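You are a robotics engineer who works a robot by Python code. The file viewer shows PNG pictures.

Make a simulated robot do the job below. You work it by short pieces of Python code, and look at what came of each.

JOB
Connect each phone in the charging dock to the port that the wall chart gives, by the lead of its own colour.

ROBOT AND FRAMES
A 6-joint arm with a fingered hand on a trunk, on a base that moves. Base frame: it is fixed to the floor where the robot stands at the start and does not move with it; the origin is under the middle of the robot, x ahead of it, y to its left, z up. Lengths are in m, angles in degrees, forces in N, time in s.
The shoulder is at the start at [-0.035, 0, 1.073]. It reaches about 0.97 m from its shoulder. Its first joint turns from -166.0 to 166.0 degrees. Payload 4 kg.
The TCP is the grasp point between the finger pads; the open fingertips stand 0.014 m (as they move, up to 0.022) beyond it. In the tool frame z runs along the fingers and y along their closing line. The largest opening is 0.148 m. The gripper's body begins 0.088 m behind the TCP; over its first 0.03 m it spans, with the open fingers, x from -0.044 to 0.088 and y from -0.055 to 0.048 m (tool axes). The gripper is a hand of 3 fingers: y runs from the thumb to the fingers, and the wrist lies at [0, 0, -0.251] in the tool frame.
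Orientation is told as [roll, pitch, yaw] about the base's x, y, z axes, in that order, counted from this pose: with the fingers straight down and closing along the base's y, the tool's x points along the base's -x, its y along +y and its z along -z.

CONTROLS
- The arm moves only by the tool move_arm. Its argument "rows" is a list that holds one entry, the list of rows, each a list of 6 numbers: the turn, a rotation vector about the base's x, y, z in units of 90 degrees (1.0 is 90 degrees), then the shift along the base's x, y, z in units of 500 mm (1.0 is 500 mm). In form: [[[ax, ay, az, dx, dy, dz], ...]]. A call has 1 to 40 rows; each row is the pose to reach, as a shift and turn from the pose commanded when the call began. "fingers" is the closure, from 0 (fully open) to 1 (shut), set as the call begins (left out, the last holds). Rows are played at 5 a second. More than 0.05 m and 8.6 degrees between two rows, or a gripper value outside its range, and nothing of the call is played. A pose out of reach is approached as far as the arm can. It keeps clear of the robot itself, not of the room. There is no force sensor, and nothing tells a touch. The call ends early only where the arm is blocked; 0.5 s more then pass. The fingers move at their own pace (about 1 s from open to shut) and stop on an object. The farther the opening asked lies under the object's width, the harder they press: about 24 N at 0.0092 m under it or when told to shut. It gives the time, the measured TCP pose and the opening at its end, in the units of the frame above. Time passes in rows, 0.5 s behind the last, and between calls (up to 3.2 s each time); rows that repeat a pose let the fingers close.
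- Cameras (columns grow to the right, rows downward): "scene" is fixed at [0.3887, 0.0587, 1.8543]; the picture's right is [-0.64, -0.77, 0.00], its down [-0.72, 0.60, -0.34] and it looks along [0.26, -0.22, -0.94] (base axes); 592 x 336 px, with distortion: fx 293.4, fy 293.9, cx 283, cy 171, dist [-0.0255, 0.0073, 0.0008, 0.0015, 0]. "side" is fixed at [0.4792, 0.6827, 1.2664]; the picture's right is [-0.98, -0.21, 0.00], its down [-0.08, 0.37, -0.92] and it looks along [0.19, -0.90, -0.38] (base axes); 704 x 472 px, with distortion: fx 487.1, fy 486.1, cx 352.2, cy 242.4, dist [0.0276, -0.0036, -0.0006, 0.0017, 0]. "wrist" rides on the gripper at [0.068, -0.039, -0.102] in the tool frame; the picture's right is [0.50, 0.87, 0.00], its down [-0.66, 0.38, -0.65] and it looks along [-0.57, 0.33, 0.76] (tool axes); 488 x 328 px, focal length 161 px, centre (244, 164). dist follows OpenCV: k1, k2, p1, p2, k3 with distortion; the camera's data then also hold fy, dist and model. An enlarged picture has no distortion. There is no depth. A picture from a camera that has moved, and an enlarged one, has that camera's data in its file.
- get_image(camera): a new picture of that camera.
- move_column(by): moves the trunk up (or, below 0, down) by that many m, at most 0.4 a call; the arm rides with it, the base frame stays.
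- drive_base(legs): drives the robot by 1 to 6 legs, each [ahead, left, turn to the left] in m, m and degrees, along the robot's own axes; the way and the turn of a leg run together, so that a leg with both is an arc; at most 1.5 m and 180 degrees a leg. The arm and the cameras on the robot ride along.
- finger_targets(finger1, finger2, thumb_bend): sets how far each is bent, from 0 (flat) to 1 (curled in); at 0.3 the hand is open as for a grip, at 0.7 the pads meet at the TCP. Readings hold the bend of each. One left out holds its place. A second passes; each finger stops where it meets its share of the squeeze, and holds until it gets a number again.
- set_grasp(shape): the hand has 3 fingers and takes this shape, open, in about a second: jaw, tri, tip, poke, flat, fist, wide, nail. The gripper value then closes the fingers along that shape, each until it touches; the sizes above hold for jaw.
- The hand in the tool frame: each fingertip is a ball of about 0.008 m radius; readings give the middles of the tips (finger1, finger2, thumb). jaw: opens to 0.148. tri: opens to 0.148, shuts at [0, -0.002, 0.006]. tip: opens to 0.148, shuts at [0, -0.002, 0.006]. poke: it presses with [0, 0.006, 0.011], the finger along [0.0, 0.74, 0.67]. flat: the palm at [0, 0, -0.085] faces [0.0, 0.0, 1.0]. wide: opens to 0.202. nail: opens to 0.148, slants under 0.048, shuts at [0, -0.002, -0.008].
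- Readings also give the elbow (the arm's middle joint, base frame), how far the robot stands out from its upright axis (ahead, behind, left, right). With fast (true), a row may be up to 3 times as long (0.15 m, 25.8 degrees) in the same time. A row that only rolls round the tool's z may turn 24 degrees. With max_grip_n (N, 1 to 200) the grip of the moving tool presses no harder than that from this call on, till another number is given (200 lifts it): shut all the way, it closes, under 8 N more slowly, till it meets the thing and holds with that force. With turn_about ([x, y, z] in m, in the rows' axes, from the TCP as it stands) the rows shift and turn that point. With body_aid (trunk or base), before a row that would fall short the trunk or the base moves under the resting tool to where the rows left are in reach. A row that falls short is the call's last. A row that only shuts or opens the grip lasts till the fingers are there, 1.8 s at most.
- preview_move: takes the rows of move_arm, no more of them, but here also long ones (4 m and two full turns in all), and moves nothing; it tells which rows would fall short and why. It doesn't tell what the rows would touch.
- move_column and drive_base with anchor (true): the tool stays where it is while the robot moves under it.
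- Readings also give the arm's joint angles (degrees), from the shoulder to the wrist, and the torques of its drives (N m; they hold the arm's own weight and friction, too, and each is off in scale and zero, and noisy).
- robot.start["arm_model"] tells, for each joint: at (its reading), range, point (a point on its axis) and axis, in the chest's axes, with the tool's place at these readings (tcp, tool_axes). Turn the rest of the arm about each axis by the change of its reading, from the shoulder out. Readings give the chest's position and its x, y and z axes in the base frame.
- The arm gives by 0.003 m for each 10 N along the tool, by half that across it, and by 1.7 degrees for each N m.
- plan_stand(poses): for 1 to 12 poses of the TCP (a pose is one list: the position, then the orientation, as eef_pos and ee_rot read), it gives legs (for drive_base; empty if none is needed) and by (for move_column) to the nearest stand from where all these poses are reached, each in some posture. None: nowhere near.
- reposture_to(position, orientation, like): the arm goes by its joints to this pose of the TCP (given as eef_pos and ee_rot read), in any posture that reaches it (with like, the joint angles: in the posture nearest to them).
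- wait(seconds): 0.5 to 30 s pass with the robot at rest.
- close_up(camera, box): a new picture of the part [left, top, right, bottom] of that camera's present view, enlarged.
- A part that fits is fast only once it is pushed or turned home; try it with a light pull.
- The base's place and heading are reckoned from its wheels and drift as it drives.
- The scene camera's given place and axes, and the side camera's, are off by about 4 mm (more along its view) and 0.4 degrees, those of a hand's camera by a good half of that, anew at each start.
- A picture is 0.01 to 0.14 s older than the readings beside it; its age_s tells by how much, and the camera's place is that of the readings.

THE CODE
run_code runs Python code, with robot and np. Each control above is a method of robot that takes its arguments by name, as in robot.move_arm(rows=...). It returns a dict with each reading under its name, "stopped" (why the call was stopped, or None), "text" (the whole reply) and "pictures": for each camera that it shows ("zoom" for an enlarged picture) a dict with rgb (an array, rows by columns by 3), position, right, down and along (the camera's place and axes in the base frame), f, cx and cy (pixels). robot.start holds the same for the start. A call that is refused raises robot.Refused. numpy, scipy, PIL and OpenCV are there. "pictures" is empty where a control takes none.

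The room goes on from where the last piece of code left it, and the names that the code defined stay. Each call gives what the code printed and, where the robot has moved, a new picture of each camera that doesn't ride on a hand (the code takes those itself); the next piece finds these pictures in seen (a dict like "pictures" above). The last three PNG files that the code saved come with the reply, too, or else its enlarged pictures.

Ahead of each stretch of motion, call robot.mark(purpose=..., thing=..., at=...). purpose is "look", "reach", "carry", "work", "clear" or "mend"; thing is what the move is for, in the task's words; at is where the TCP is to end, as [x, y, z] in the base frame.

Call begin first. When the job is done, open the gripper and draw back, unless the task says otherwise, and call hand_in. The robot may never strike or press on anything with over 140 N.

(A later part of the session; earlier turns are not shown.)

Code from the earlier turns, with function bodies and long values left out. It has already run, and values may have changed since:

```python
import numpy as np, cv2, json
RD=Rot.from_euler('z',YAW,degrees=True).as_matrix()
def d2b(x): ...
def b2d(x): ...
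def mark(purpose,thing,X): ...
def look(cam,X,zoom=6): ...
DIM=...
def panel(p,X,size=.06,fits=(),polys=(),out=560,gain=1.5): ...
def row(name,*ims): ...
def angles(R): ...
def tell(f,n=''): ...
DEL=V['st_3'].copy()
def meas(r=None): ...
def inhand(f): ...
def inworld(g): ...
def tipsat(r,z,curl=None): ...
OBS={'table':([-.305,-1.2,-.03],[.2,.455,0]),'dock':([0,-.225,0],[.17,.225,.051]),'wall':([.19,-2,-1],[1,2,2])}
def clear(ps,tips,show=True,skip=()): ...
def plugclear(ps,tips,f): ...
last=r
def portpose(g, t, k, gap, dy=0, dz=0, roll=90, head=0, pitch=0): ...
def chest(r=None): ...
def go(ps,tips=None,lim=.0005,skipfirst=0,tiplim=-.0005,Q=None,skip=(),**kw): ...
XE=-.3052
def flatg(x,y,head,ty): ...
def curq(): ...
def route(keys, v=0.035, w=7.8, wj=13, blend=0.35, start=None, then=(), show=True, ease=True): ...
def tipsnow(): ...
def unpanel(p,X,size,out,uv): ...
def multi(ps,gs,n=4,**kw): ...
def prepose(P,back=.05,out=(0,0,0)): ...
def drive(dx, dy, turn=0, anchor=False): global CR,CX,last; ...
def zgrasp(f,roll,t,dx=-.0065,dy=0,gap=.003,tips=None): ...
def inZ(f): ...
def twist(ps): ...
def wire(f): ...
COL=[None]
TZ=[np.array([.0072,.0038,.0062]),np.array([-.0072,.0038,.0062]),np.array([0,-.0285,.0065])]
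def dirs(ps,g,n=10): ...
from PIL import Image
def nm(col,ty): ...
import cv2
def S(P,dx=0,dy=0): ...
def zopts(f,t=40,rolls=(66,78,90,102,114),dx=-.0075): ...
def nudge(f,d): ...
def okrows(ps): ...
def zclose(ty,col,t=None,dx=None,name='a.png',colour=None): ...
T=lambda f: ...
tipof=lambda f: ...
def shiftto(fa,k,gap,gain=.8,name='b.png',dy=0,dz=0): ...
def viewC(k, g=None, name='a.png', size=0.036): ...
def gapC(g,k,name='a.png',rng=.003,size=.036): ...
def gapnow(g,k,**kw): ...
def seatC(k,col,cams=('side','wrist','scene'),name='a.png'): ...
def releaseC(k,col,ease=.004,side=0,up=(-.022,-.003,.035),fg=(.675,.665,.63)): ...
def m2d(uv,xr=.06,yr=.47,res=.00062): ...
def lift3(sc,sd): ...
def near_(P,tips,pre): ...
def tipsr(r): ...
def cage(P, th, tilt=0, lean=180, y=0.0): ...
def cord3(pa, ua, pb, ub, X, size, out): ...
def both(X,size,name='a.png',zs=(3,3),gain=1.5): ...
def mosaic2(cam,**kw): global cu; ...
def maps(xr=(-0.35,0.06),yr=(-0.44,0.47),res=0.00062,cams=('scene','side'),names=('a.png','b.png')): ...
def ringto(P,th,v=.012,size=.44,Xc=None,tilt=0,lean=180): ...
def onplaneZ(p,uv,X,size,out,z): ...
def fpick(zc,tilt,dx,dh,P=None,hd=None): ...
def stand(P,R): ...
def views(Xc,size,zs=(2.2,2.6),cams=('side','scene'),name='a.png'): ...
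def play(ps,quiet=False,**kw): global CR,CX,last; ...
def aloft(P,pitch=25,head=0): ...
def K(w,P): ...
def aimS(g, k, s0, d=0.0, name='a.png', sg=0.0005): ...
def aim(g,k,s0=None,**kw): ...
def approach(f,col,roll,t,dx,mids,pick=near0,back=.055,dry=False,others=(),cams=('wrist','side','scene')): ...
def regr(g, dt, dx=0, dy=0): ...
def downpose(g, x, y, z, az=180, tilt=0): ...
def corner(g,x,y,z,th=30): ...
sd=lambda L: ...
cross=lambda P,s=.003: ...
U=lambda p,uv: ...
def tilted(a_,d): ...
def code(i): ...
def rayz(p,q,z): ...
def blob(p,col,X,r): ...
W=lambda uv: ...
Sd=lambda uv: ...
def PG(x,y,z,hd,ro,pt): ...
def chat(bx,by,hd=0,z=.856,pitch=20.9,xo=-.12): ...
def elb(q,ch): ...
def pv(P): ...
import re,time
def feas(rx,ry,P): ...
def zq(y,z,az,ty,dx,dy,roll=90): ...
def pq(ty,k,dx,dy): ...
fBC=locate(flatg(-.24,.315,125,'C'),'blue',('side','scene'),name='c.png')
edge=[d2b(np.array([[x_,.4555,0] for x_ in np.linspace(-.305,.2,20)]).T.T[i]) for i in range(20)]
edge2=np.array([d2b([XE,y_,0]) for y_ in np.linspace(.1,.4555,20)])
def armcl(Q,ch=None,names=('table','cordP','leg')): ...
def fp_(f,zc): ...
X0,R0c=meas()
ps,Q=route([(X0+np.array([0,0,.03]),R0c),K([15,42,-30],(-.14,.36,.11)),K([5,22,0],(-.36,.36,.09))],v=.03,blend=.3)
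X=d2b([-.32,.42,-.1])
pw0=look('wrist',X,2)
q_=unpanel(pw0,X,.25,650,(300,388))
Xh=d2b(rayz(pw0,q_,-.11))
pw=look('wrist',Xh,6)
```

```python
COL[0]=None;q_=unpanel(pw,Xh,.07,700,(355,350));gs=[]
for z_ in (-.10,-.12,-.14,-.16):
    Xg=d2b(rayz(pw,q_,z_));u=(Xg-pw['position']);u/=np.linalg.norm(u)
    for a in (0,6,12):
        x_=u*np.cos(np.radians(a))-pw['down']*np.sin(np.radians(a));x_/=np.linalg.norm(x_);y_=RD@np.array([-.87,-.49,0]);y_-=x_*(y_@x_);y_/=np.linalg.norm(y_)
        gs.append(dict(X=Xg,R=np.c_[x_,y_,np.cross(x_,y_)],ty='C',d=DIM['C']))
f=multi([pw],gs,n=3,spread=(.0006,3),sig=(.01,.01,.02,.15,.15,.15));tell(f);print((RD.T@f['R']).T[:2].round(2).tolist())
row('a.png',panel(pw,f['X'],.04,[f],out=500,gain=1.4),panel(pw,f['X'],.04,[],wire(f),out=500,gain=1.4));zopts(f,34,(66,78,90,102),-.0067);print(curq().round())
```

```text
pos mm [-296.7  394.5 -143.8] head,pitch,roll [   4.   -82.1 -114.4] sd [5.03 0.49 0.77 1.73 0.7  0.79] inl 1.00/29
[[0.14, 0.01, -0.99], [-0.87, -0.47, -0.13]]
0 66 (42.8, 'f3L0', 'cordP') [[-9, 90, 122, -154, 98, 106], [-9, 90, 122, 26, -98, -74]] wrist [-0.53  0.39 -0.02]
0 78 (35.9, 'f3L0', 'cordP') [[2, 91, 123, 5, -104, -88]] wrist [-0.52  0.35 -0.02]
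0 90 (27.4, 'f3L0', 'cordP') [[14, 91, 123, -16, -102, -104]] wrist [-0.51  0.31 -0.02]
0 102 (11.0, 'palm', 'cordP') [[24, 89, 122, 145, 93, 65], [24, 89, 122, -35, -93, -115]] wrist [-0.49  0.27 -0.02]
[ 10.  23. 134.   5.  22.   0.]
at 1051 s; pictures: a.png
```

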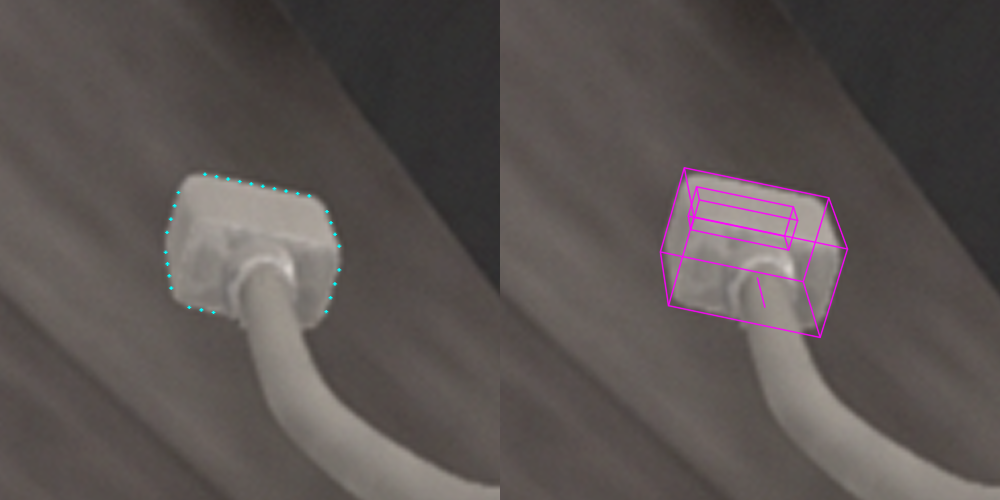

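```python
OBS['cordW']=([-.335,.39,-.07],[-.30,.42,.012])
for roll in (78,84,90):
  for back in (.04,.055):
    Pp=prepose(zgrasp(f,roll,34,dx=-.0067,gap=.005,tips=TZ),back);print(roll,back,b2d(Pp[0]).round(3),S(Pp),pv(Pp)[:120])
mids=[(.3,(-.385,.365,.02)),(.65,(-.39,.368,-.08))]
approach(f,'white',84,34,-.0067,mids,back=.045,dry=True);None
```

```text
78 0.04 [-0.341  0.396 -0.117] [[1, 92, 129, 7, -111, -87]]  row 1 (row 1: joint 4 at its end (1 is at the shoulder); short by 0.017 m and 10.0 degrees; another posture of the arm 
78 0.055 [-0.354  0.392 -0.111] []  row 1 (row 1: joint 3 at its end (1 is at the shoulder); short by 0.1 m and 58.0 degrees; the last pose is in reach wit
84 0.04 [-0.341  0.392 -0.117] [[9, 92, 129, -7, -111, -98]]  row 1 (row 1: joint 4 at its end (1 is at the shoulder); short by 0.042 m and 24.0 degrees; the last pose is in reach w
84 0.055 [-0.354  0.387 -0.111] []  row 1 (row 1: joint 3 at its end (1 is at the shoulder); short by 0.12 m and 73.0 degrees; the last pose is in reach wi
90 0.04 [-0.341  0.387 -0.117] [[17, 92, 129, 160, 108, 72], [17, 92, 129, -20, -108, -108]]  row 1 (row 1: joint 3 at its end (1 is at the shoulder); short by 0.125 m and 76.0 degrees; another posture of the arm 
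90 0.055 [-0.353  0.382 -0.11 ] [[19, 92, 131, 158, 109, 70], [19, 92, 131, -22, -109, -110]]  row 1 (row 1: joint 3 at its end (1 is at the shoulder); short by 0.129 m and 82.0 degrees; the last pose is in reach w
Traceback (most recent call last):
  File "code688", line 6, in <module>
    approach(f,'white',84,34,-.0067,mids,back=.045,dry=True);None
    ~~~~~~~~^^^^^^^^^^^^^^^^^^^^^^^^^^^^^^^^^^^^^^^^^^^^^^^^
  File "code531", line 3, in approach
    G=zgrasp(f,roll,t,dx=dx,gap=.005,tips=TZ);Pp=prepose(G,back);qb=pick(sols(Pp));ps,Q=plan(mids,[Pp],qb,v=.04)
                                                                    ~~~~^^^^^^^^^^
  File "code357", line 8, in <lambda>
    near0=lambda qs:min(qs,key=lambda q:abs(q[3]))
                    ~~~^^^^^^^^^^^^^^^^^^^^^^^^^^^
ValueError: min() iterable argument is empty
at 1051 s; pictures: scene, side
```

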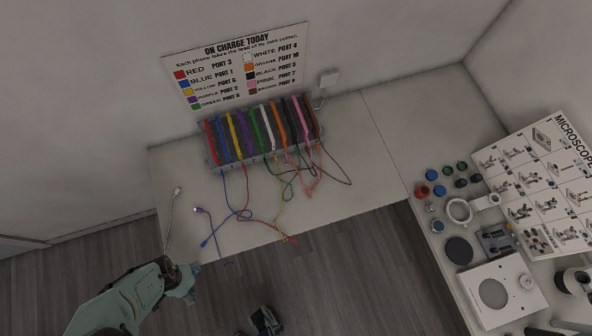

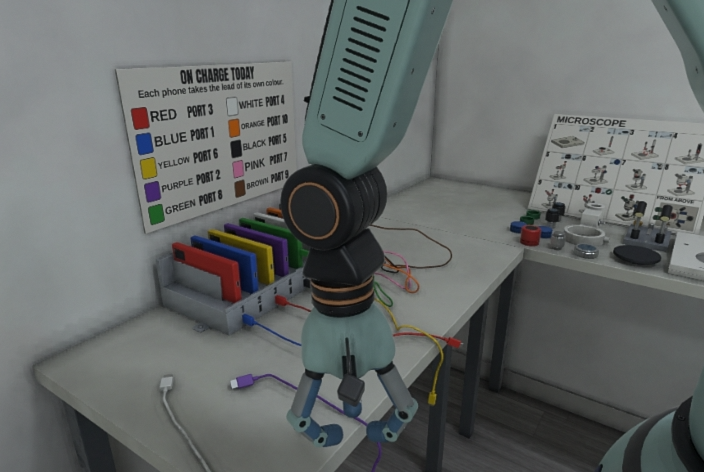

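```python
for dx,dy in ((-.07,-.02),(-.08,-.06),(-.06,-.08)):
    print('base',dx,dy,[S(prepose(zgrasp(f,88,34,dx=-.0067,gap=.005,tips=TZ),b),dx,dy)[-1:] for b in (0,.05)])
    for y,z,ty in ((.277,-.26,'C'),(.1,-.11,'A'),(.04,-.125,'C')): print('  hang',y,z,[zq(y,z,az,ty,dx,dy) for az in (150,180,210)])
    print('  ports',[(t_+str(k),pq(t_,k,dx,dy)) for t_,k in (('C',6),('A',4),('C',4),('A',2),('C',1))])
```

```text
base -0.07 -0.02 [[[10, 85, 116, -11, -91, -98]], [[13, 85, 125, -14, -98, -101]]]
  hang 0.277 -0.26 [[[-9, 94, 102, 52, -69, -71]], [[12, 98, 110, 8, -90, -83]], [[40, 97, 106, -41, -78, -108]]]
  hang 0.1 -0.11 [[[29, 69, 133, 17, -74, -77]], [[54, 70, 131, -27, -75, -99]], [[68, 69, 118, -70, -58, -98]]]
  hang 0.04 -0.125 [[[40, 76, 127, 9, -83, -81]], [[65, 76, 123, -39, -76, -101]], [[76, 76, 105, -82, -62, -92]]]
  ports [('C6', [[49, 63, 57, 36, 32, 38]]), ('A4', [[43, 62, 76, 93, 17, -16]]), ('C4', [[42, 57, 69, 38, 24, 40]]), ('A2', [[35, 58, 83, 118, 13, -35]]), ('C1', [[31, 51, 78, 31, 15, 55]])]
base -0.08 -0.06 [[[3, 84, 114, -5, -88, -95]], [[4, 84, 123, -6, -96, -97]]]
  hang 0.277 -0.26 [[[-13, 93, 98, 58, -65, -74]], [[4, 97, 109, 16, -86, -80]], [[32, 96, 106, -34, -80, -105]]]
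  hang 0.1 -0.11 [[[20, 68, 132, 24, -72, -75]], [[45, 70, 133, -20, -77, -97]], [[62, 68, 121, -63, -60, -101]]]
  hang 0.04 -0.125 [[[31, 76, 128, 17, -82, -77]], [[58, 77, 125, -32, -80, -101]], [[71, 75, 109, -75, -63, -96]]]
  ports [('C6', [[45, 61, 60, 35, 29, 41]]), ('A4', [[39, 61, 77, 98, 14, -18]]), ('C4', [[38, 56, 70, 34, 22, 46]]), ('A2', [[31, 58, 82, 125, 10, -40]]), ('C1', [[27, 52, 77, 21, 15, 67]])]
base -0.06 -0.08 [[[-2, 85, 115, 0, -90, -94]], [[-2, 84, 124, 0, -98, -94]]]
  hang 0.277 -0.26 [[[-18, 93, 98, 63, -65, -73]], [[-2, 98, 110, 21, -87, -77]], [[28, 98, 109, -30, -84, -106]]]
  hang 0.1 -0.11 [[[16, 69, 134, 28, -74, -71]], [[43, 72, 136, -18, -82, -98]], [[61, 69, 125, -60, -62, -106]]]
  hang 0.04 -0.125 [[[27, 77, 130, 20, -85, -74]], [[56, 78, 129, -30, -85, -103]], [[71, 75, 114, -73, -64, -101]]]
  ports [('C6', [[44, 57, 69, 40, 25, 36]]), ('A4', [[37, 58, 84, 115, 14, -35]]), ('C4', [[37, 52, 77, 40, 18, 41]]), ('A2', [[29, 56, 88, 143, 12, -57]]), ('C1', [[25, 49, 83, 22, 11, 68]])]
at 1051 s; pictures: none, as the robot has not moved
```

```python
mark('reach',nm('white','C'),zgrasp(f,88,34,dx=-.0067,gap=.005,tips=TZ)[0]);r=drive(-.07,-.035)
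X=f['X'];row('a.png',panel(look('wrist',X,5),X,.09,[],wire(f),out=600,gain=1.4),panel(look('scene',X,6),X,.09,[],wire(f),out=600,gain=1.4))
Xe=d2b([-.25,.37,0]);pw=look('wrist',Xe,2);row('b.png',panel(pw,Xe,.25,[],wire(fBC)+[edge2,np.array(edge)],out=900,gain=1.4))
```

```text
None [0.1662, 0.3339, -0.2] shoulder D [-0.782  0.242  0.352]
at 1052 s; pictures: scene, side, a.png, b.png
```

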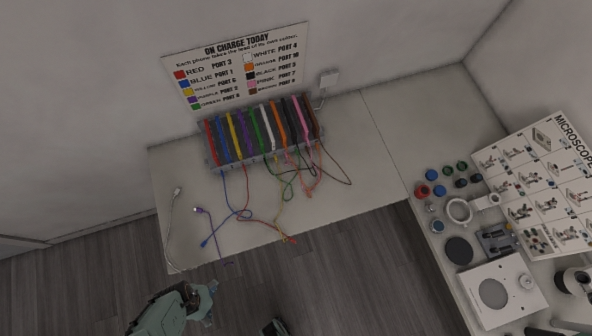

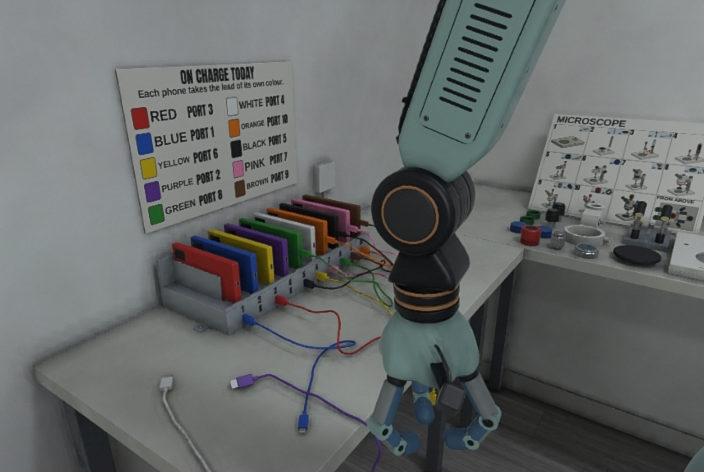

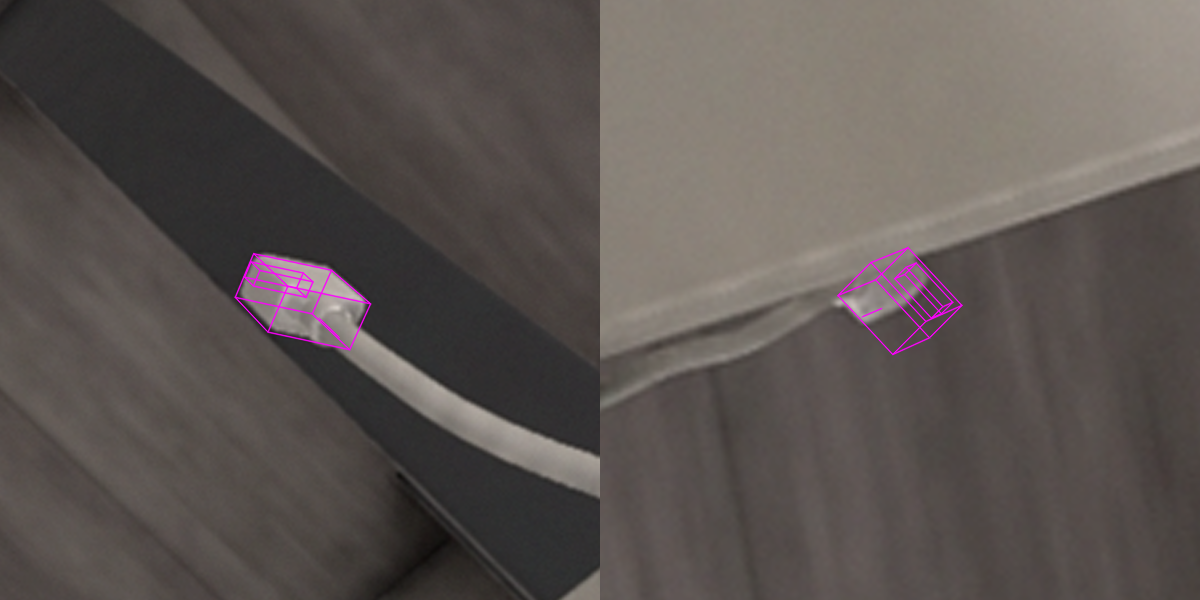

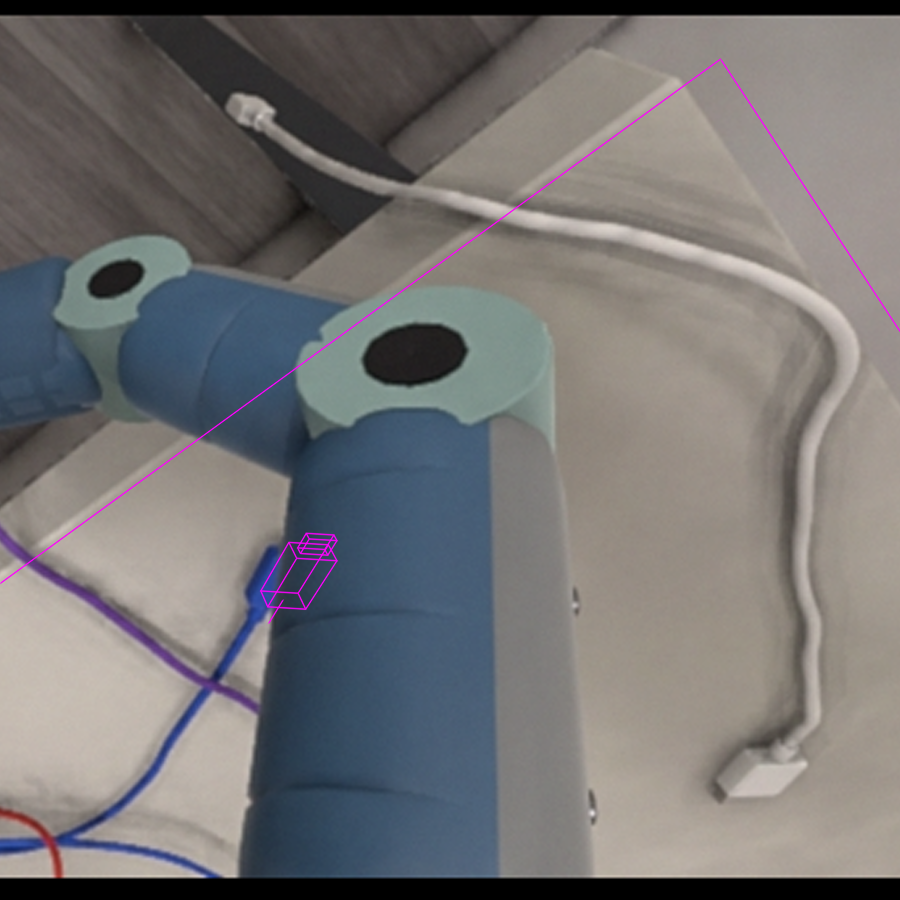

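```python
COL[0]=None
pS,pC=look('side',d2b([-.035,.375,0]),6),look('scene',d2b([-.035,.375,0]),6)
fWA=multi([pS,pC],[flatg(x_,y_,h_,'A') for x_ in (-.04,-.034) for y_ in (.369,.374) for h_ in (-45,-55)],n=2,spread=(.002,5),off=.0005);tell(fWA)
U=lambda uv:unpanel(pw,Xe,.25,900,uv)
pts=[(d2b([XE,.4555,0]),(678,80)),(fBC['X']-fBC['R'][:,0]*.0195,(256,620)),(fWA['X']-fWA['R'][:,0]*.0155,(787,747))]
for P,uv in pts: print((b2d(P)-rayz(pw,U(uv),b2d(P)[2])).round(4))
row('a.png',panel(pS,fWA['X'],.06,[fWA],out=400,gain=1.4),panel(pC,fWA['X'],.06,[fWA],out=400,gain=1.4))
```

```text
pos mm [-33.  373.9   6.2] head,pitch,roll [-43.4  -0.4  -0.6] sd [0.57 0.17 0.52 1.28 0.89 0.5 ] inl 0.36/161
[0.0019 0.0068 0.    ]
[0.002 0.005 0.   ]
[0.0027 0.0102 0.    ]
at 1052 s; pictures: a.png
```

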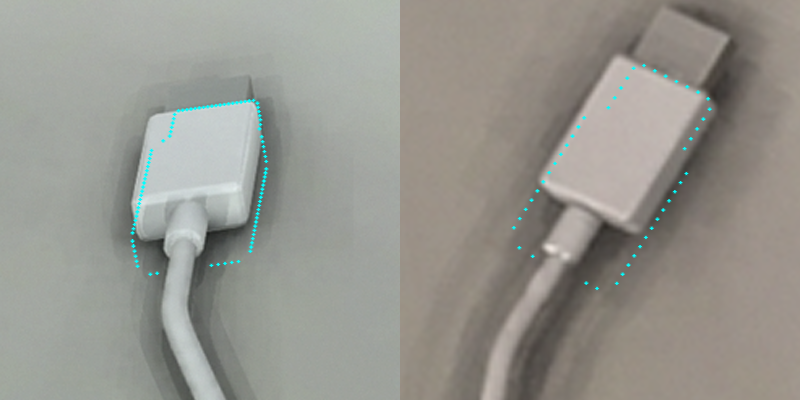

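```python
def shiftDEL(d):
    dv=RD@np.array(d,float);DEL[:3]+=dv;last['est']=(last['est'][0]+dv,last['est'][1]);return dv
_chest0=chest
dv=shiftDEL([.0025,.006,0]);f=dict(f,X=f['X']+dv)
pw=look('wrist',f['X'],6);f=multi([pw],[f],n=4,spread=(.0005,2),sig=(.002,.002,.003,.05,.05,.05));tell(f);print((RD.T@f['R']).T[:2].round(2).tolist())
print(curq().round(1),np.round(last['joint angles'],1))
mids=[(.3,(-.425,.345,.02)),(.65,(-.395,.372,-.08))]
approach(f,'white',88,34,-.0067,mids,back=.045,dry=True);None
```

```text
pos mm [-294.5  400.8 -143.8] head,pitch,roll [   6.7  -81.9 -112.3] sd [1.84 0.56 0.3  1.03 0.49 1.04] inl 0.97/31
[[0.14, 0.02, -0.99], [-0.86, -0.48, -0.13]]
[  9.4  23.  133.    4.4  22.4   1.3] [ 10.6  22.6   0.  133.3   4.5  22.6  -0.1]
rows 20 variant 0 7.8 from [ 4. 22.  1.] to [-11. -97. -99.] twist (125, 131) q3 143.0
plug (np.float64(0.022), 'nail2', 19) []
cordP:21.8 f3L0@18 | cordW:13.2 f2L1@16 | cordW:13.7 f2L2@16
at 1052 s; pictures: scene, side, 3115_zoom.png
```

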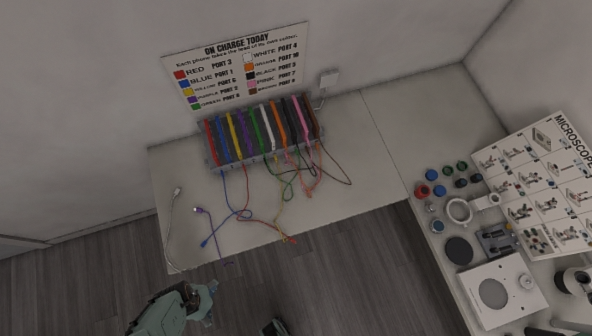

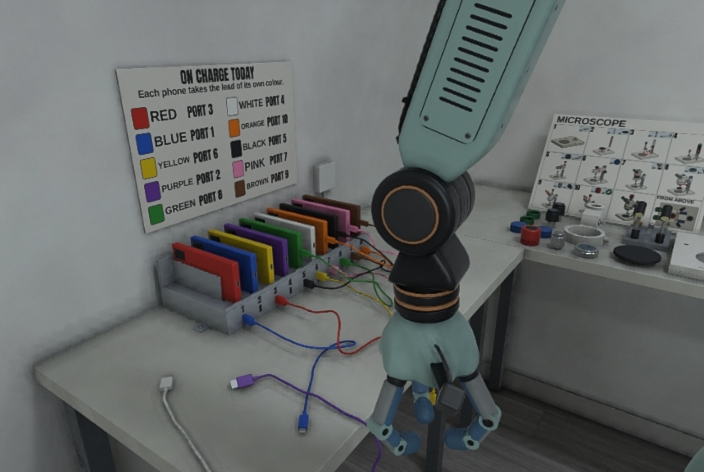

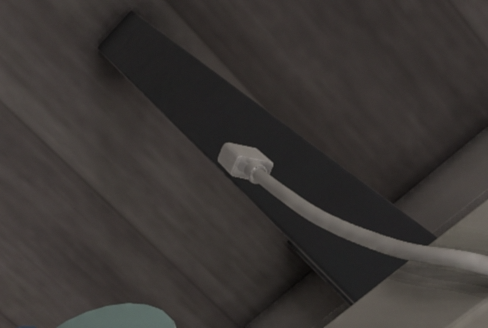

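```python
approach(f,'white',88,34,-.0067,mids,back=.045);COL[0]=None
pw2=look('wrist',f['X'],4.3);h=multi([pw2,pw],[f]+[dict(f,X=f['X']+pw2['right']*a+pw2['down']*b) for a in (-.003,0,.003) for b in (-.003,0,.003) if a or b],n=2,spread=(.001,2),off=.002,sig=(.003,.003,.003,.05,.05,.05));tell(h);print((h['O'][1:]@RD*1e3).round(1),(RD.T@h['R']).T[:2].round(2).tolist());inZ(h)
row('a.png',panel(pw2,h['X'],.07,[h],out=560,gain=1.5),panel(pw2,h['X'],.07,[],wire(h),out=560,gain=1.5))
```

```text
rows 20 variant 0 7.8 from [ 4. 22.  1.] to [-11. -97. -99.] twist (125, 131) q3 143.0
plug (np.float64(0.022), 'nail2', 19) []
cordP:21.8 f3L0@18 | cordW:13.2 f2L1@16 | cordW:13.7 f2L2@16
t 1057.8  D [-342.7  392.5 -115.1] read-cmd [0.7 0.7 1. ] bend [0.69, 0.7, 0.59] tips [[7.8, 3.8, 5.8], [-7.6, 3.1, 6.3], [-0.7, -28.4, 6.0]] F [ 5.6  3.1 -6. ]
 pos mm [-292.9  399.8 -147.2] head,pitch,roll [   4.1  -81.3 -115. ] sd [0.68 1.67 0.17 0.93 0.31 0.99] inl 0.47/114
[[-0.4  1.1  0.7]] [[0.15, 0.01, -0.99], [-0.86, -0.49, -0.14]]
balls f1,f2,th in plug [[-29.6, 41.6, 19.4], [-42.0, 32.6, 18.2], [-36.3, 38.1, -13.0]] wrist dir [-0.57  0.82  0.03]
at 1058 s; pictures: scene, side, a.png
```

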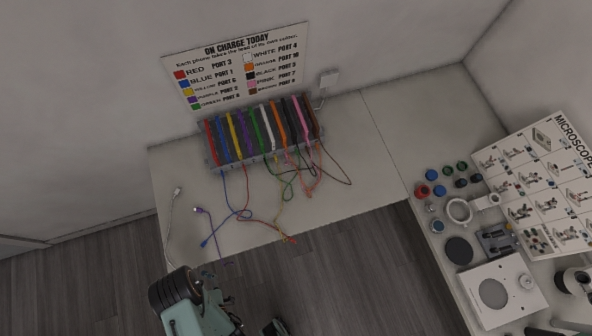

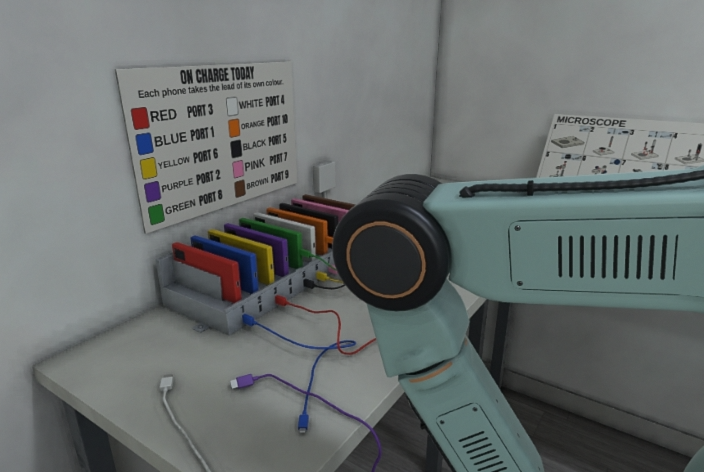

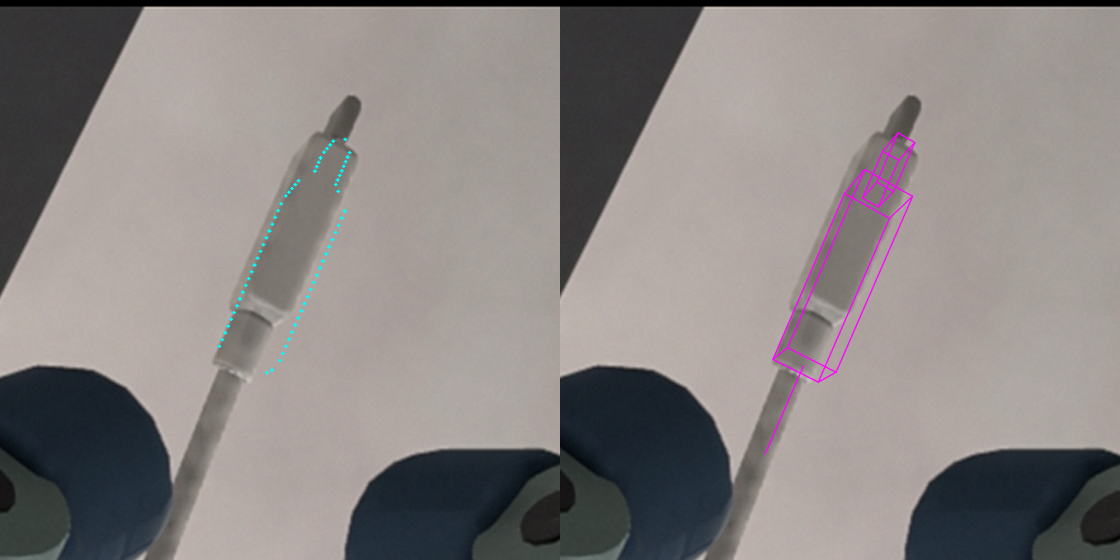

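```python
h0=dict(h,X=h['X']+h['R'][:,0]*.0062-pw2['right']*.0016-pw2['down']*.0006)
h=multi([pw2,pw],[h0]+[dict(h0,X=h0['X']+pw2['right']*a+pw2['down']*b) for a in (-.0008,.0008) for b in (-.0008,.0008)],n=3,spread=(.0004,2),off=.002,sig=(.003,.003,.003,.05,.05,.05));tell(h);print((h['O'][1:]@RD*1e3).round(1),(RD.T@h['R']).T[:2].round(2).tolist());inZ(h)
row('a.png',panel(pw2,h['X'],.05,[h],out=560,gain=1.5),panel(pw2,h['X'],.05,[],wire(h),out=560,gain=1.5),panel(pw,h['X'],.05,[dict(h,X=h['X']+h['O'][1])],out=560,gain=1.5))
```

```text
pos mm [-289.6  400.3 -152.6] head,pitch,roll [   4.4  -82.5 -114.3] sd [0.56 1.48 0.17 0.56 0.2  1.08] inl 0.78/115
[[-1.   0.7  0.8]] [[0.13, 0.01, -0.99], [-0.87, -0.48, -0.12]]
balls f1,f2,th in plug [[-34.4, 44.7, 20.2], [-47.0, 35.9, 19.2], [-41.6, 41.1, -12.1]] wrist dir [-0.55  0.83  0.03]
at 1058 s; pictures: a.png
```

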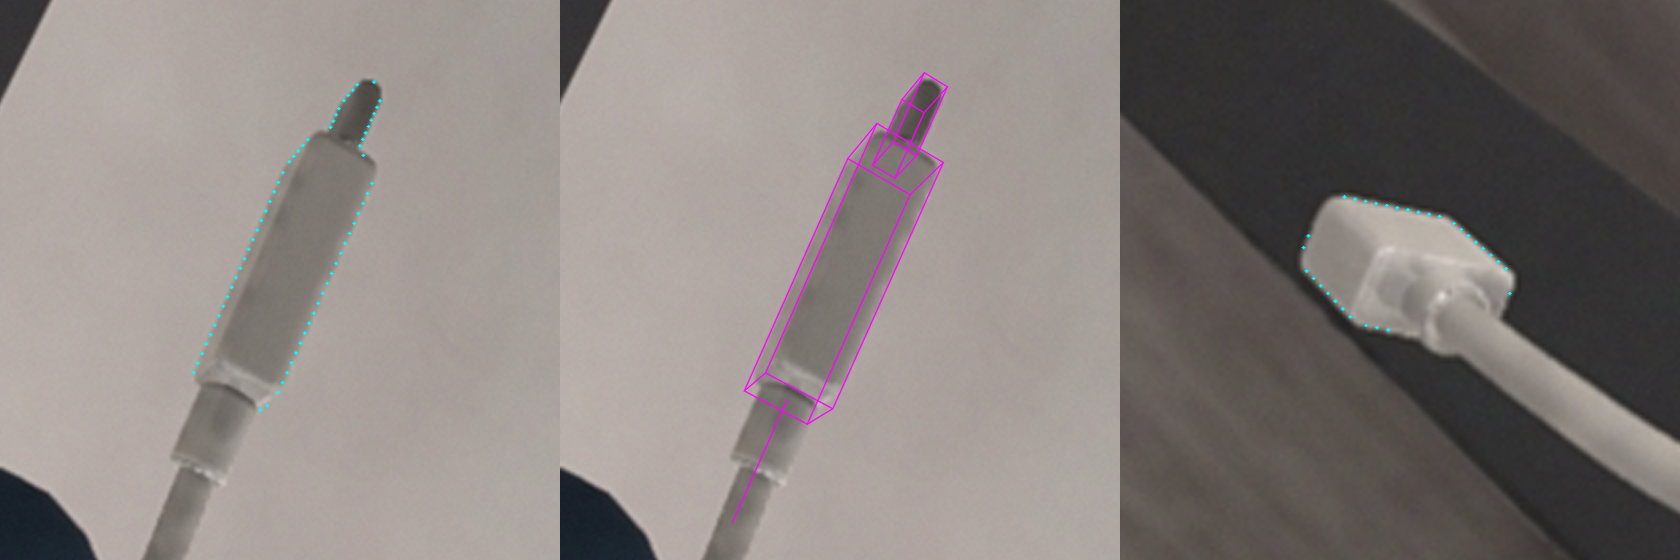

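```python
f=h;COL[0]='white'
G=zgrasp(f,89,34,dx=-.0065,dy=.0003,gap=.004,tips=TZ);ps,Q=route([prepose(G,.025),G],v=.012,blend=.2,show=False);print(plugclear(ps,tipsnow(),f));go(ps,Q=Q,quiet=True)
COL[0]=None;pw3=look('wrist',f['X'],4.3)
h=multi([pw3],[f]+[dict(f,X=f['X']+pw3['right']*a+pw3['down']*b) for a in (-.001,.001) for b in (-.001,.001)],n=3,spread=(.0005,2),sig=(.003,.003,.003,.05,.05,.05));tell(h);inZ(h)
h2=multi([pw3,pw2],[h],n=3,spread=(.0003,2),off=.0005,sig=(.003,.003,.003,.05,.05,.05));tell(h2);inZ(h2)
row('a.png',panel(pw3,h['X'],.05,[h],out=560,gain=1.5),panel(pw3,h['X'],.05,[],wire(h),out=560,gain=1.5))
```

```text
(np.float64(0.0033), 'f2L2', 6)
cordP:21.1 f3L0@0 | cordW:13.1 f2L0@6 | cordW:17.0 f2L2@0
 pos mm [-289.8  401.  -151.6] head,pitch,roll [   5.9  -81.3 -112.6] sd [0.34 1.52 0.31 0.71 0.33 1.55] inl 0.91/85
balls f1,f2,th in plug [[0.6, 5.0, 14.6], [-11.7, -4.2, 13.7], [-6.2, 0.7, -17.7]] wrist dir [-0.58  0.82  0.02]
 pos mm [-290.5  400.5 -151.5] head,pitch,roll [   7.9  -80.9 -110.9] sd [0.27 1.13 0.22 0.48 0.21 1.17] inl 0.85/169
balls f1,f2,th in plug [[0.8, 4.2, 14.8], [-11.4, -5.2, 13.9], [-6.1, -0.1, -17.5]] wrist dir [-0.58  0.81  0.02]
at 1059 s; pictures: scene, side, a.png
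```

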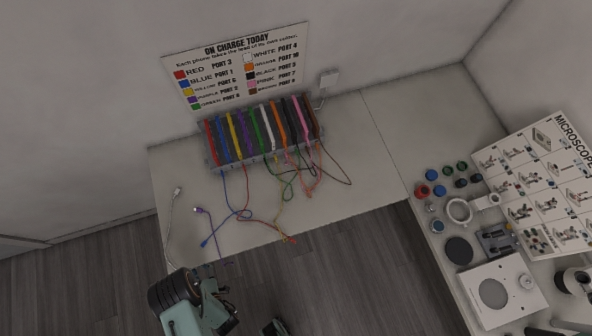

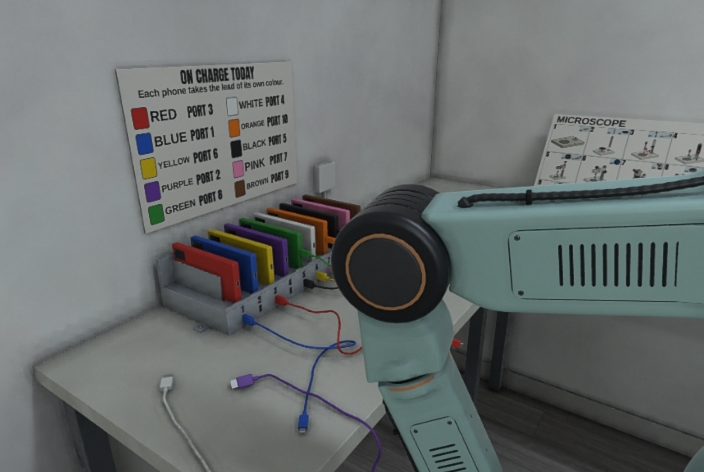

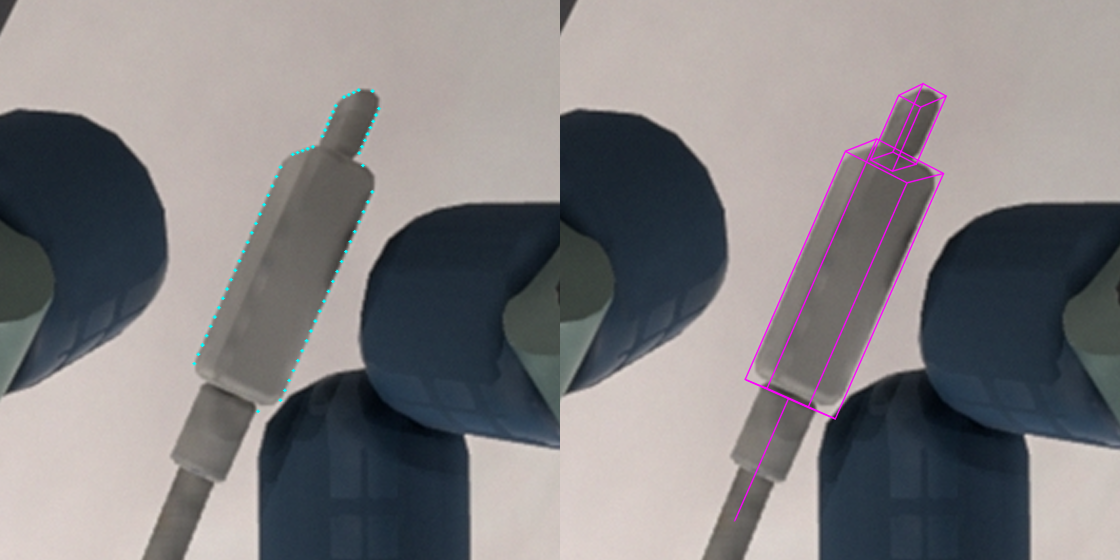

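```python
f=h2;nudge(f,[-.0007,.0005,0]);h=zclose('C','white',t=34,colour=False)
```

```text
t 1061.1  D [-301.6  407.6 -143.3] read-cmd [-0.3  0.3 -0.7] bend [0.68, 0.68, 0.7] tips [[7.1, 7.2, 7.6], [-7.9, 7.1, 5.5], [0.0, -9.0, 6.5]] F [ 3.7  1.9 -4.9]
inl 0.85/46
balls f1,f2,th in plug [[-1.2, 6.3, 8.2], [-14.5, -0.8, 7.6], [-6.4, 2.1, -8.2]] wrist dir [-0.58  0.81 -0.08]
at 1061 s; pictures: scene, side, a.png
```

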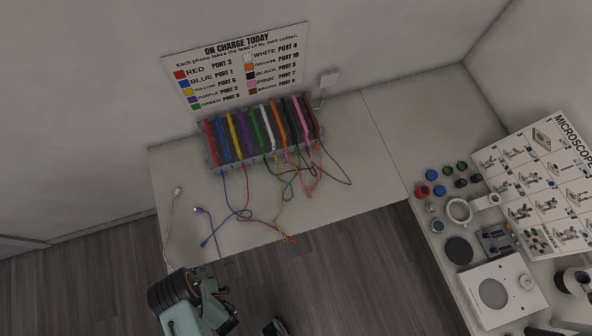

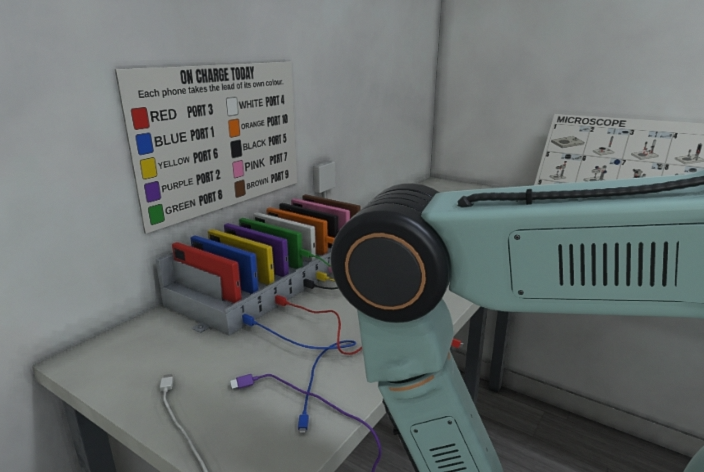

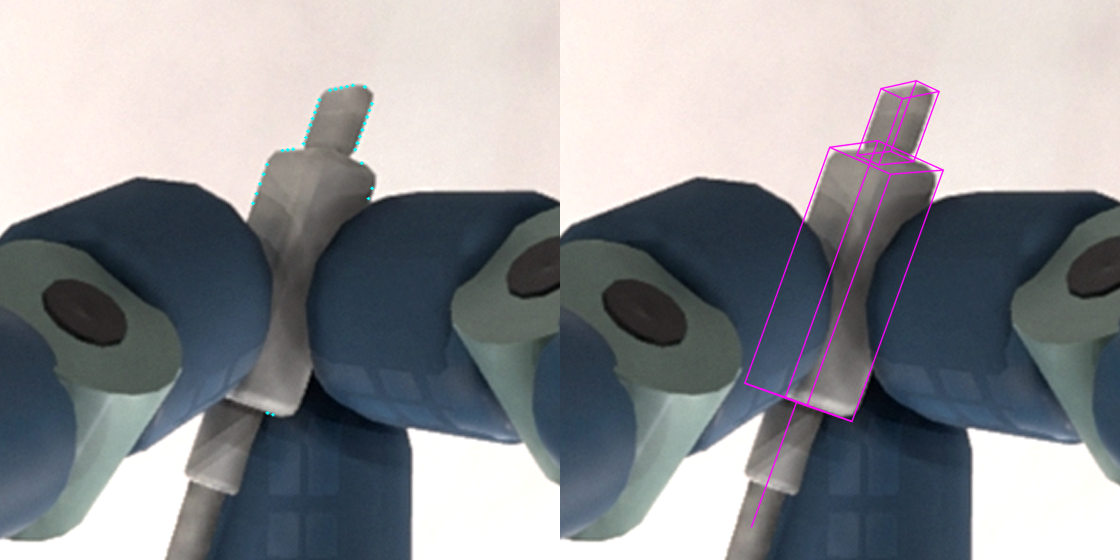

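```python
import glob
fs_=sorted(glob.glob('**/*_zoom.png',recursive=True),key=lambda s:int(re.findall(r'(\d+)_zoom',s)[0]))
def fm(fn):
    I=np.array(Image.open(fn).convert('RGB')).astype(np.float32)
    if I.shape[:2]!=(328,488): return None
    I=cv2.resize(I,(61,41),interpolation=cv2.INTER_AREA);return ((I[...,2]-I[...,0])/(I.sum(2)+10)>.07)&((I[...,2]-I[...,1])/(I.sum(2)+10)<.2)&(I[...,1]>I[...,0])
m0=fm(fs_[-1]);sc=[]
for fn in fs_[-1100:-1]:
    m=fm(fn)
    if m is not None: sc.append(((m&m0).sum()/max(1,(m|m0).sum()),fn))
sc.sort(reverse=True);top_=sorted([s for s in sc[:11]],key=lambda s:int(re.findall(r'(\d+)_zoom',s[1])[0]))+[(1,fs_[-1])];print(top_)
ims=[np.clip(np.array(Image.open(fn).convert('RGB'))[:, 44:444]*1.7,0,255).astype(np.uint8) for _,fn in top_]
Image.fromarray(np.vstack([np.hstack(ims[i:i+4]) for i in (0,4,8)])).save('a.png')
```

```text
[(np.float64(0.8143712574850299), 'pics/1321_zoom.png'), (np.float64(0.8614457831325302), 'pics/1468_zoom.png'), (np.float64(0.7843373493975904), 'pics/1538_zoom.png'), (np.float64(0.8233128834355828), 'pics/1539_zoom.png'), (np.float64(0.8613138686131386), 'pics/1685_zoom.png'), (np.float64(0.823803967327888), 'pics/2198_zoom.png'), (np.float64(0.8168373151308305), 'pics/2215_zoom.png'), (np.float64(0.8192488262910798), 'pics/2285_zoom.png'), (np.float64(0.8269230769230769), 'pics/2368_zoom.png'), (np.float64(0.849079754601227), 'pics/2689_zoom.png'), (np.float64(0.8445532435740514), 'pics/2846_zoom.png'), (1, 'pics/3128_zoom.png')]
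at 1061 s; pictures: a.png
```

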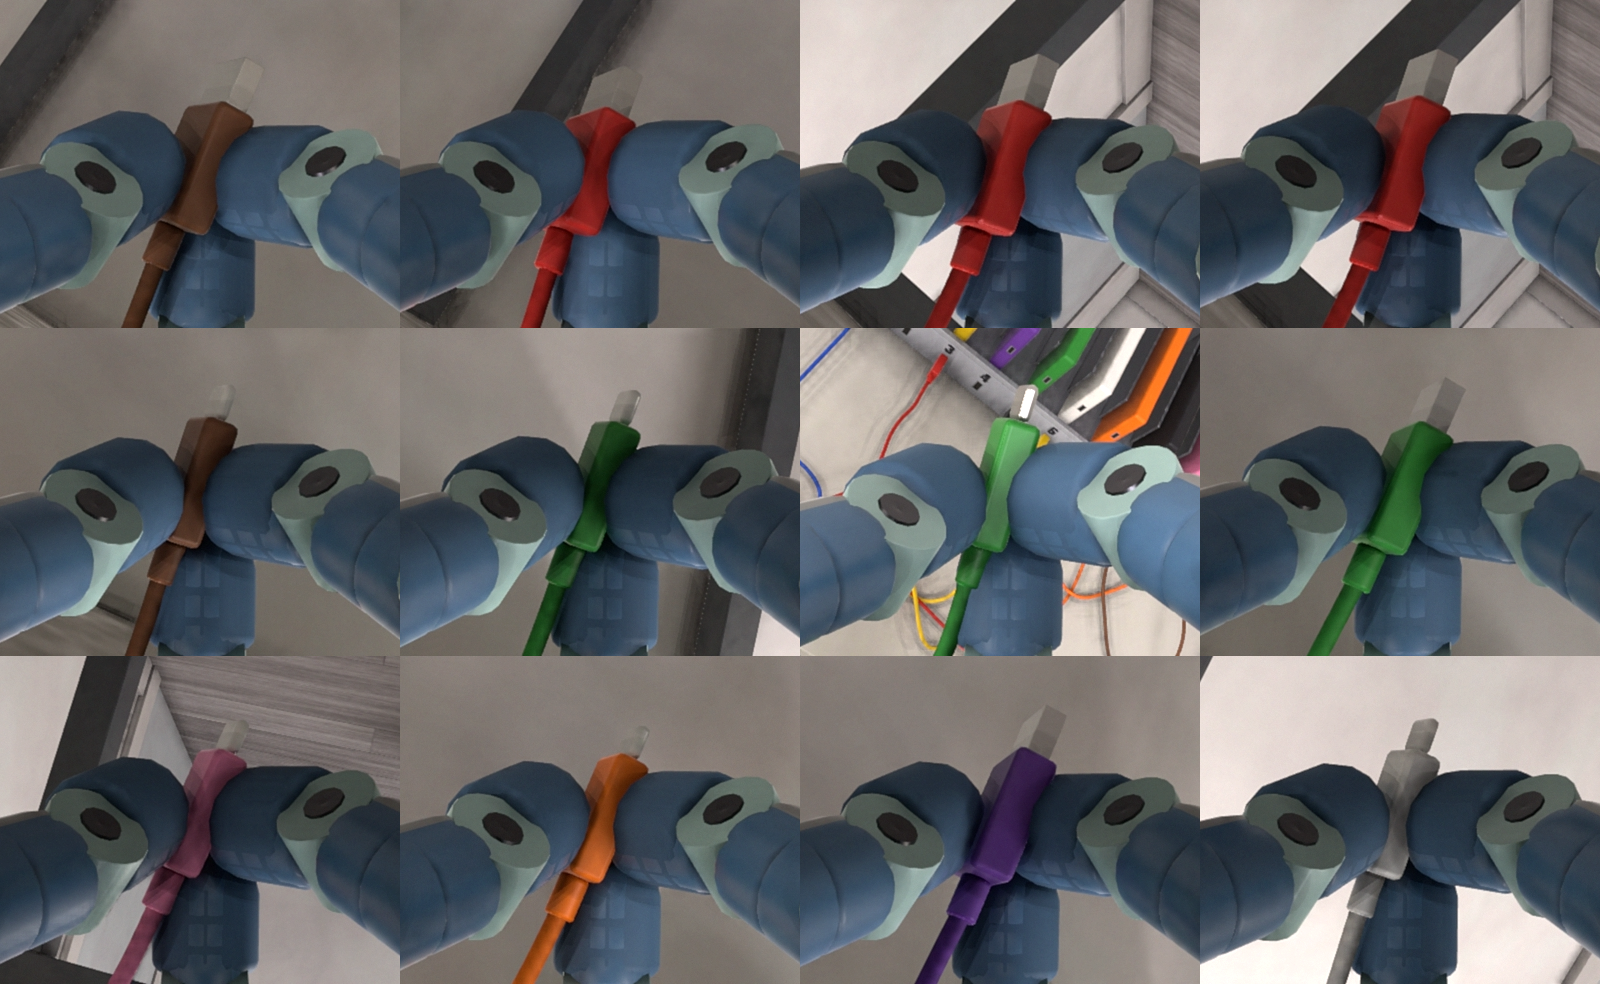

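```python
g=inhand(h);OBS.pop('cordW');qa=curq();print(qa.round())
keys=[K([qa[3],qa[4],qa[5]+3],(-.345,.398,-.135)),K([-5,-62,-60],(-.39,.395,-.03)),K([0,-10,0],(-.375,.39,.11)),K([0,35,55],(-.365,.385,.27)),K([0,66,80],(-.36,.385,.46))]
ps,Q=route(keys,v=.033,blend=.45);print(twist(ps),Q.min(0).round(),Q.max(0).round(),okrows(ps),armcl(Q));b_=clear(ps,tipsnow());dirs(ps,g,8)
assert okrows(ps) and len(ps)<=40 and min(v[0] for v in b_.values())>.008
mark('carry',nm('white','C'),portpose(g,'C',6,.008)[0]);go(ps,Q=Q)
hh=inworld(g);pw=look('wrist',hh['X'],4.6);COL[0]=None;h2=multi([pw],[hh],n=4,spread=(.0006,3),sig=(.0015,.0015,.0007,.15,.15,.15));inZ(h2)
row('a.png',panel(pw,h2['X'],.05,[h2],out=500,gain=1.3))
```

```text
[  8.  86. 114. -10. -88. -98.]
rows 30 keys [[-10, -88, -98], [-10, -88, -95], [-5, -62, -60], [0, -10, 0], [0, 35, 55], [0, 66, 80]] later []
(180, 191) [  2. -11. 105. -10. -88. -97.] [  8.  85. 146.   0.  66.  80.] True {'table': (np.float64(0.119), 0), 'cordP': (np.float64(0.08), 0), 'leg': (np.float64(0.248), 0)}

[[[2, 0, -10], [-9, -4, -1]], [[-1, 0, -10], [-10, -3, 1]], [[-3, 2, -9], [-9, -1, 3]], [[-4, 5, -8], [-9, 2, 5]], [[-3, 7, -7], [-7, 3, 6]], [[-1, 8, -6], [-4, 5, 8]], [[2, 9, -5], [-2, 5, 9]], [[4, 8, -4], [1, 4, 9]], [[6, 7, -4], [3, 3, 9]], [[8, 5, -4], [3, 2, 9]]]

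t 1068.1  D [-360.  385.  460.] read-cmd [0.7 0.6 1. ] bend [0.68, 0.68, 0.7] tips [[6.2, 6.8, 7.4], [-7.6, 6.7, 7.1], [0.0, -9.0, 6.5]] F [-0.2  0.1 -4.3]
balls f1,f2,th in plug [[-2.7, 6.1, 8.2], [-14.2, -1.5, 7.8], [-7.3, 2.5, -7.8]] wrist dir [-0.56  0.82 -0.08]
at 1068 s; pictures: scene, side, a.png
```

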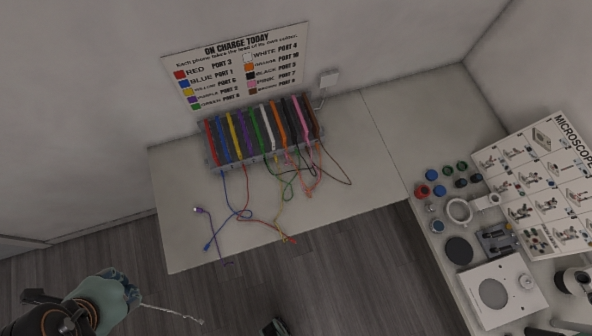

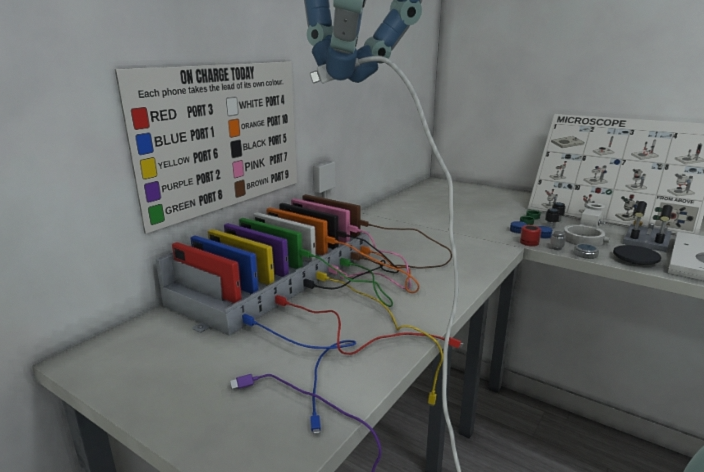

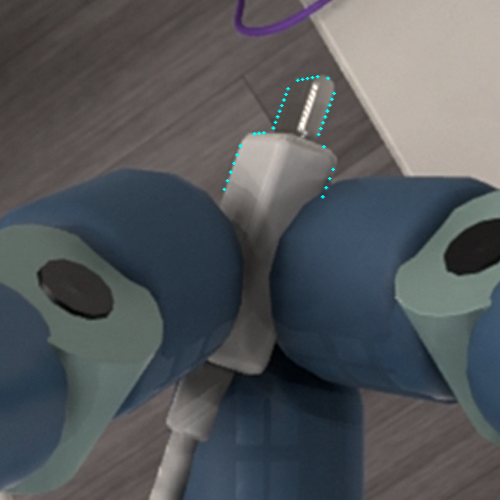

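```python
X=d2b([-.40,.36,.03]);pw,pC=look('wrist',X,4),look('scene',X,4)
row('a.png',panel(pw,X,.3,out=700,gain=1.6),panel(pC,X,.3,out=700,gain=1.9));print((pw['right']@RD).round(2),(pw['down']@RD).round(2),angles(inworld(g)['R']).round())
qa=curq()
for z_ in (.45,.42):
    keys=[K([0,64,82],(-.365,.2,z_)),K([0,55,80],(-.36,-.04,z_-.02))]
    ps,Q=route(keys,v=.03,blend=.6,show=False);print(z_,len(ps),Q.min(0).round(),Q.max(0).round(),okrows(ps));dirs(ps,g,3)
print(S(portpose(g,'C',6,.008,pitch=-2)))
```

```text
[ 0.83 -0.53  0.17] [-0.54 -0.68  0.5 ] [ 31. -22.  92.]
0.45 17 [  5. -14. 101.   0.  55.  80.] [ 60.   1. 110.   0.  66.  82.] True
[[[8, 5, -4], [3, 2, 9]], [[9, 1, -4], [4, 1, 9]], [[9, -2, -3], [3, 0, 9]], [[9, -4, -3], [3, -1, 10]]]
0.42 17 [  5. -12. 102.   0.  55.  80.] [ 60.   4. 111.   0.  66.  82.] True
[[[8, 5, -4], [3, 2, 9]], [[9, 1, -4], [4, 1, 9]], [[9, -2, -4], [4, -1, 9]], [[8, -4, -4], [4, -1, 9]]]
[[46, 57, 68, 36, 20, 41], [46, 57, 68, -144, -20, -139]]
at 1073 s; pictures: scene, side, a.png
```

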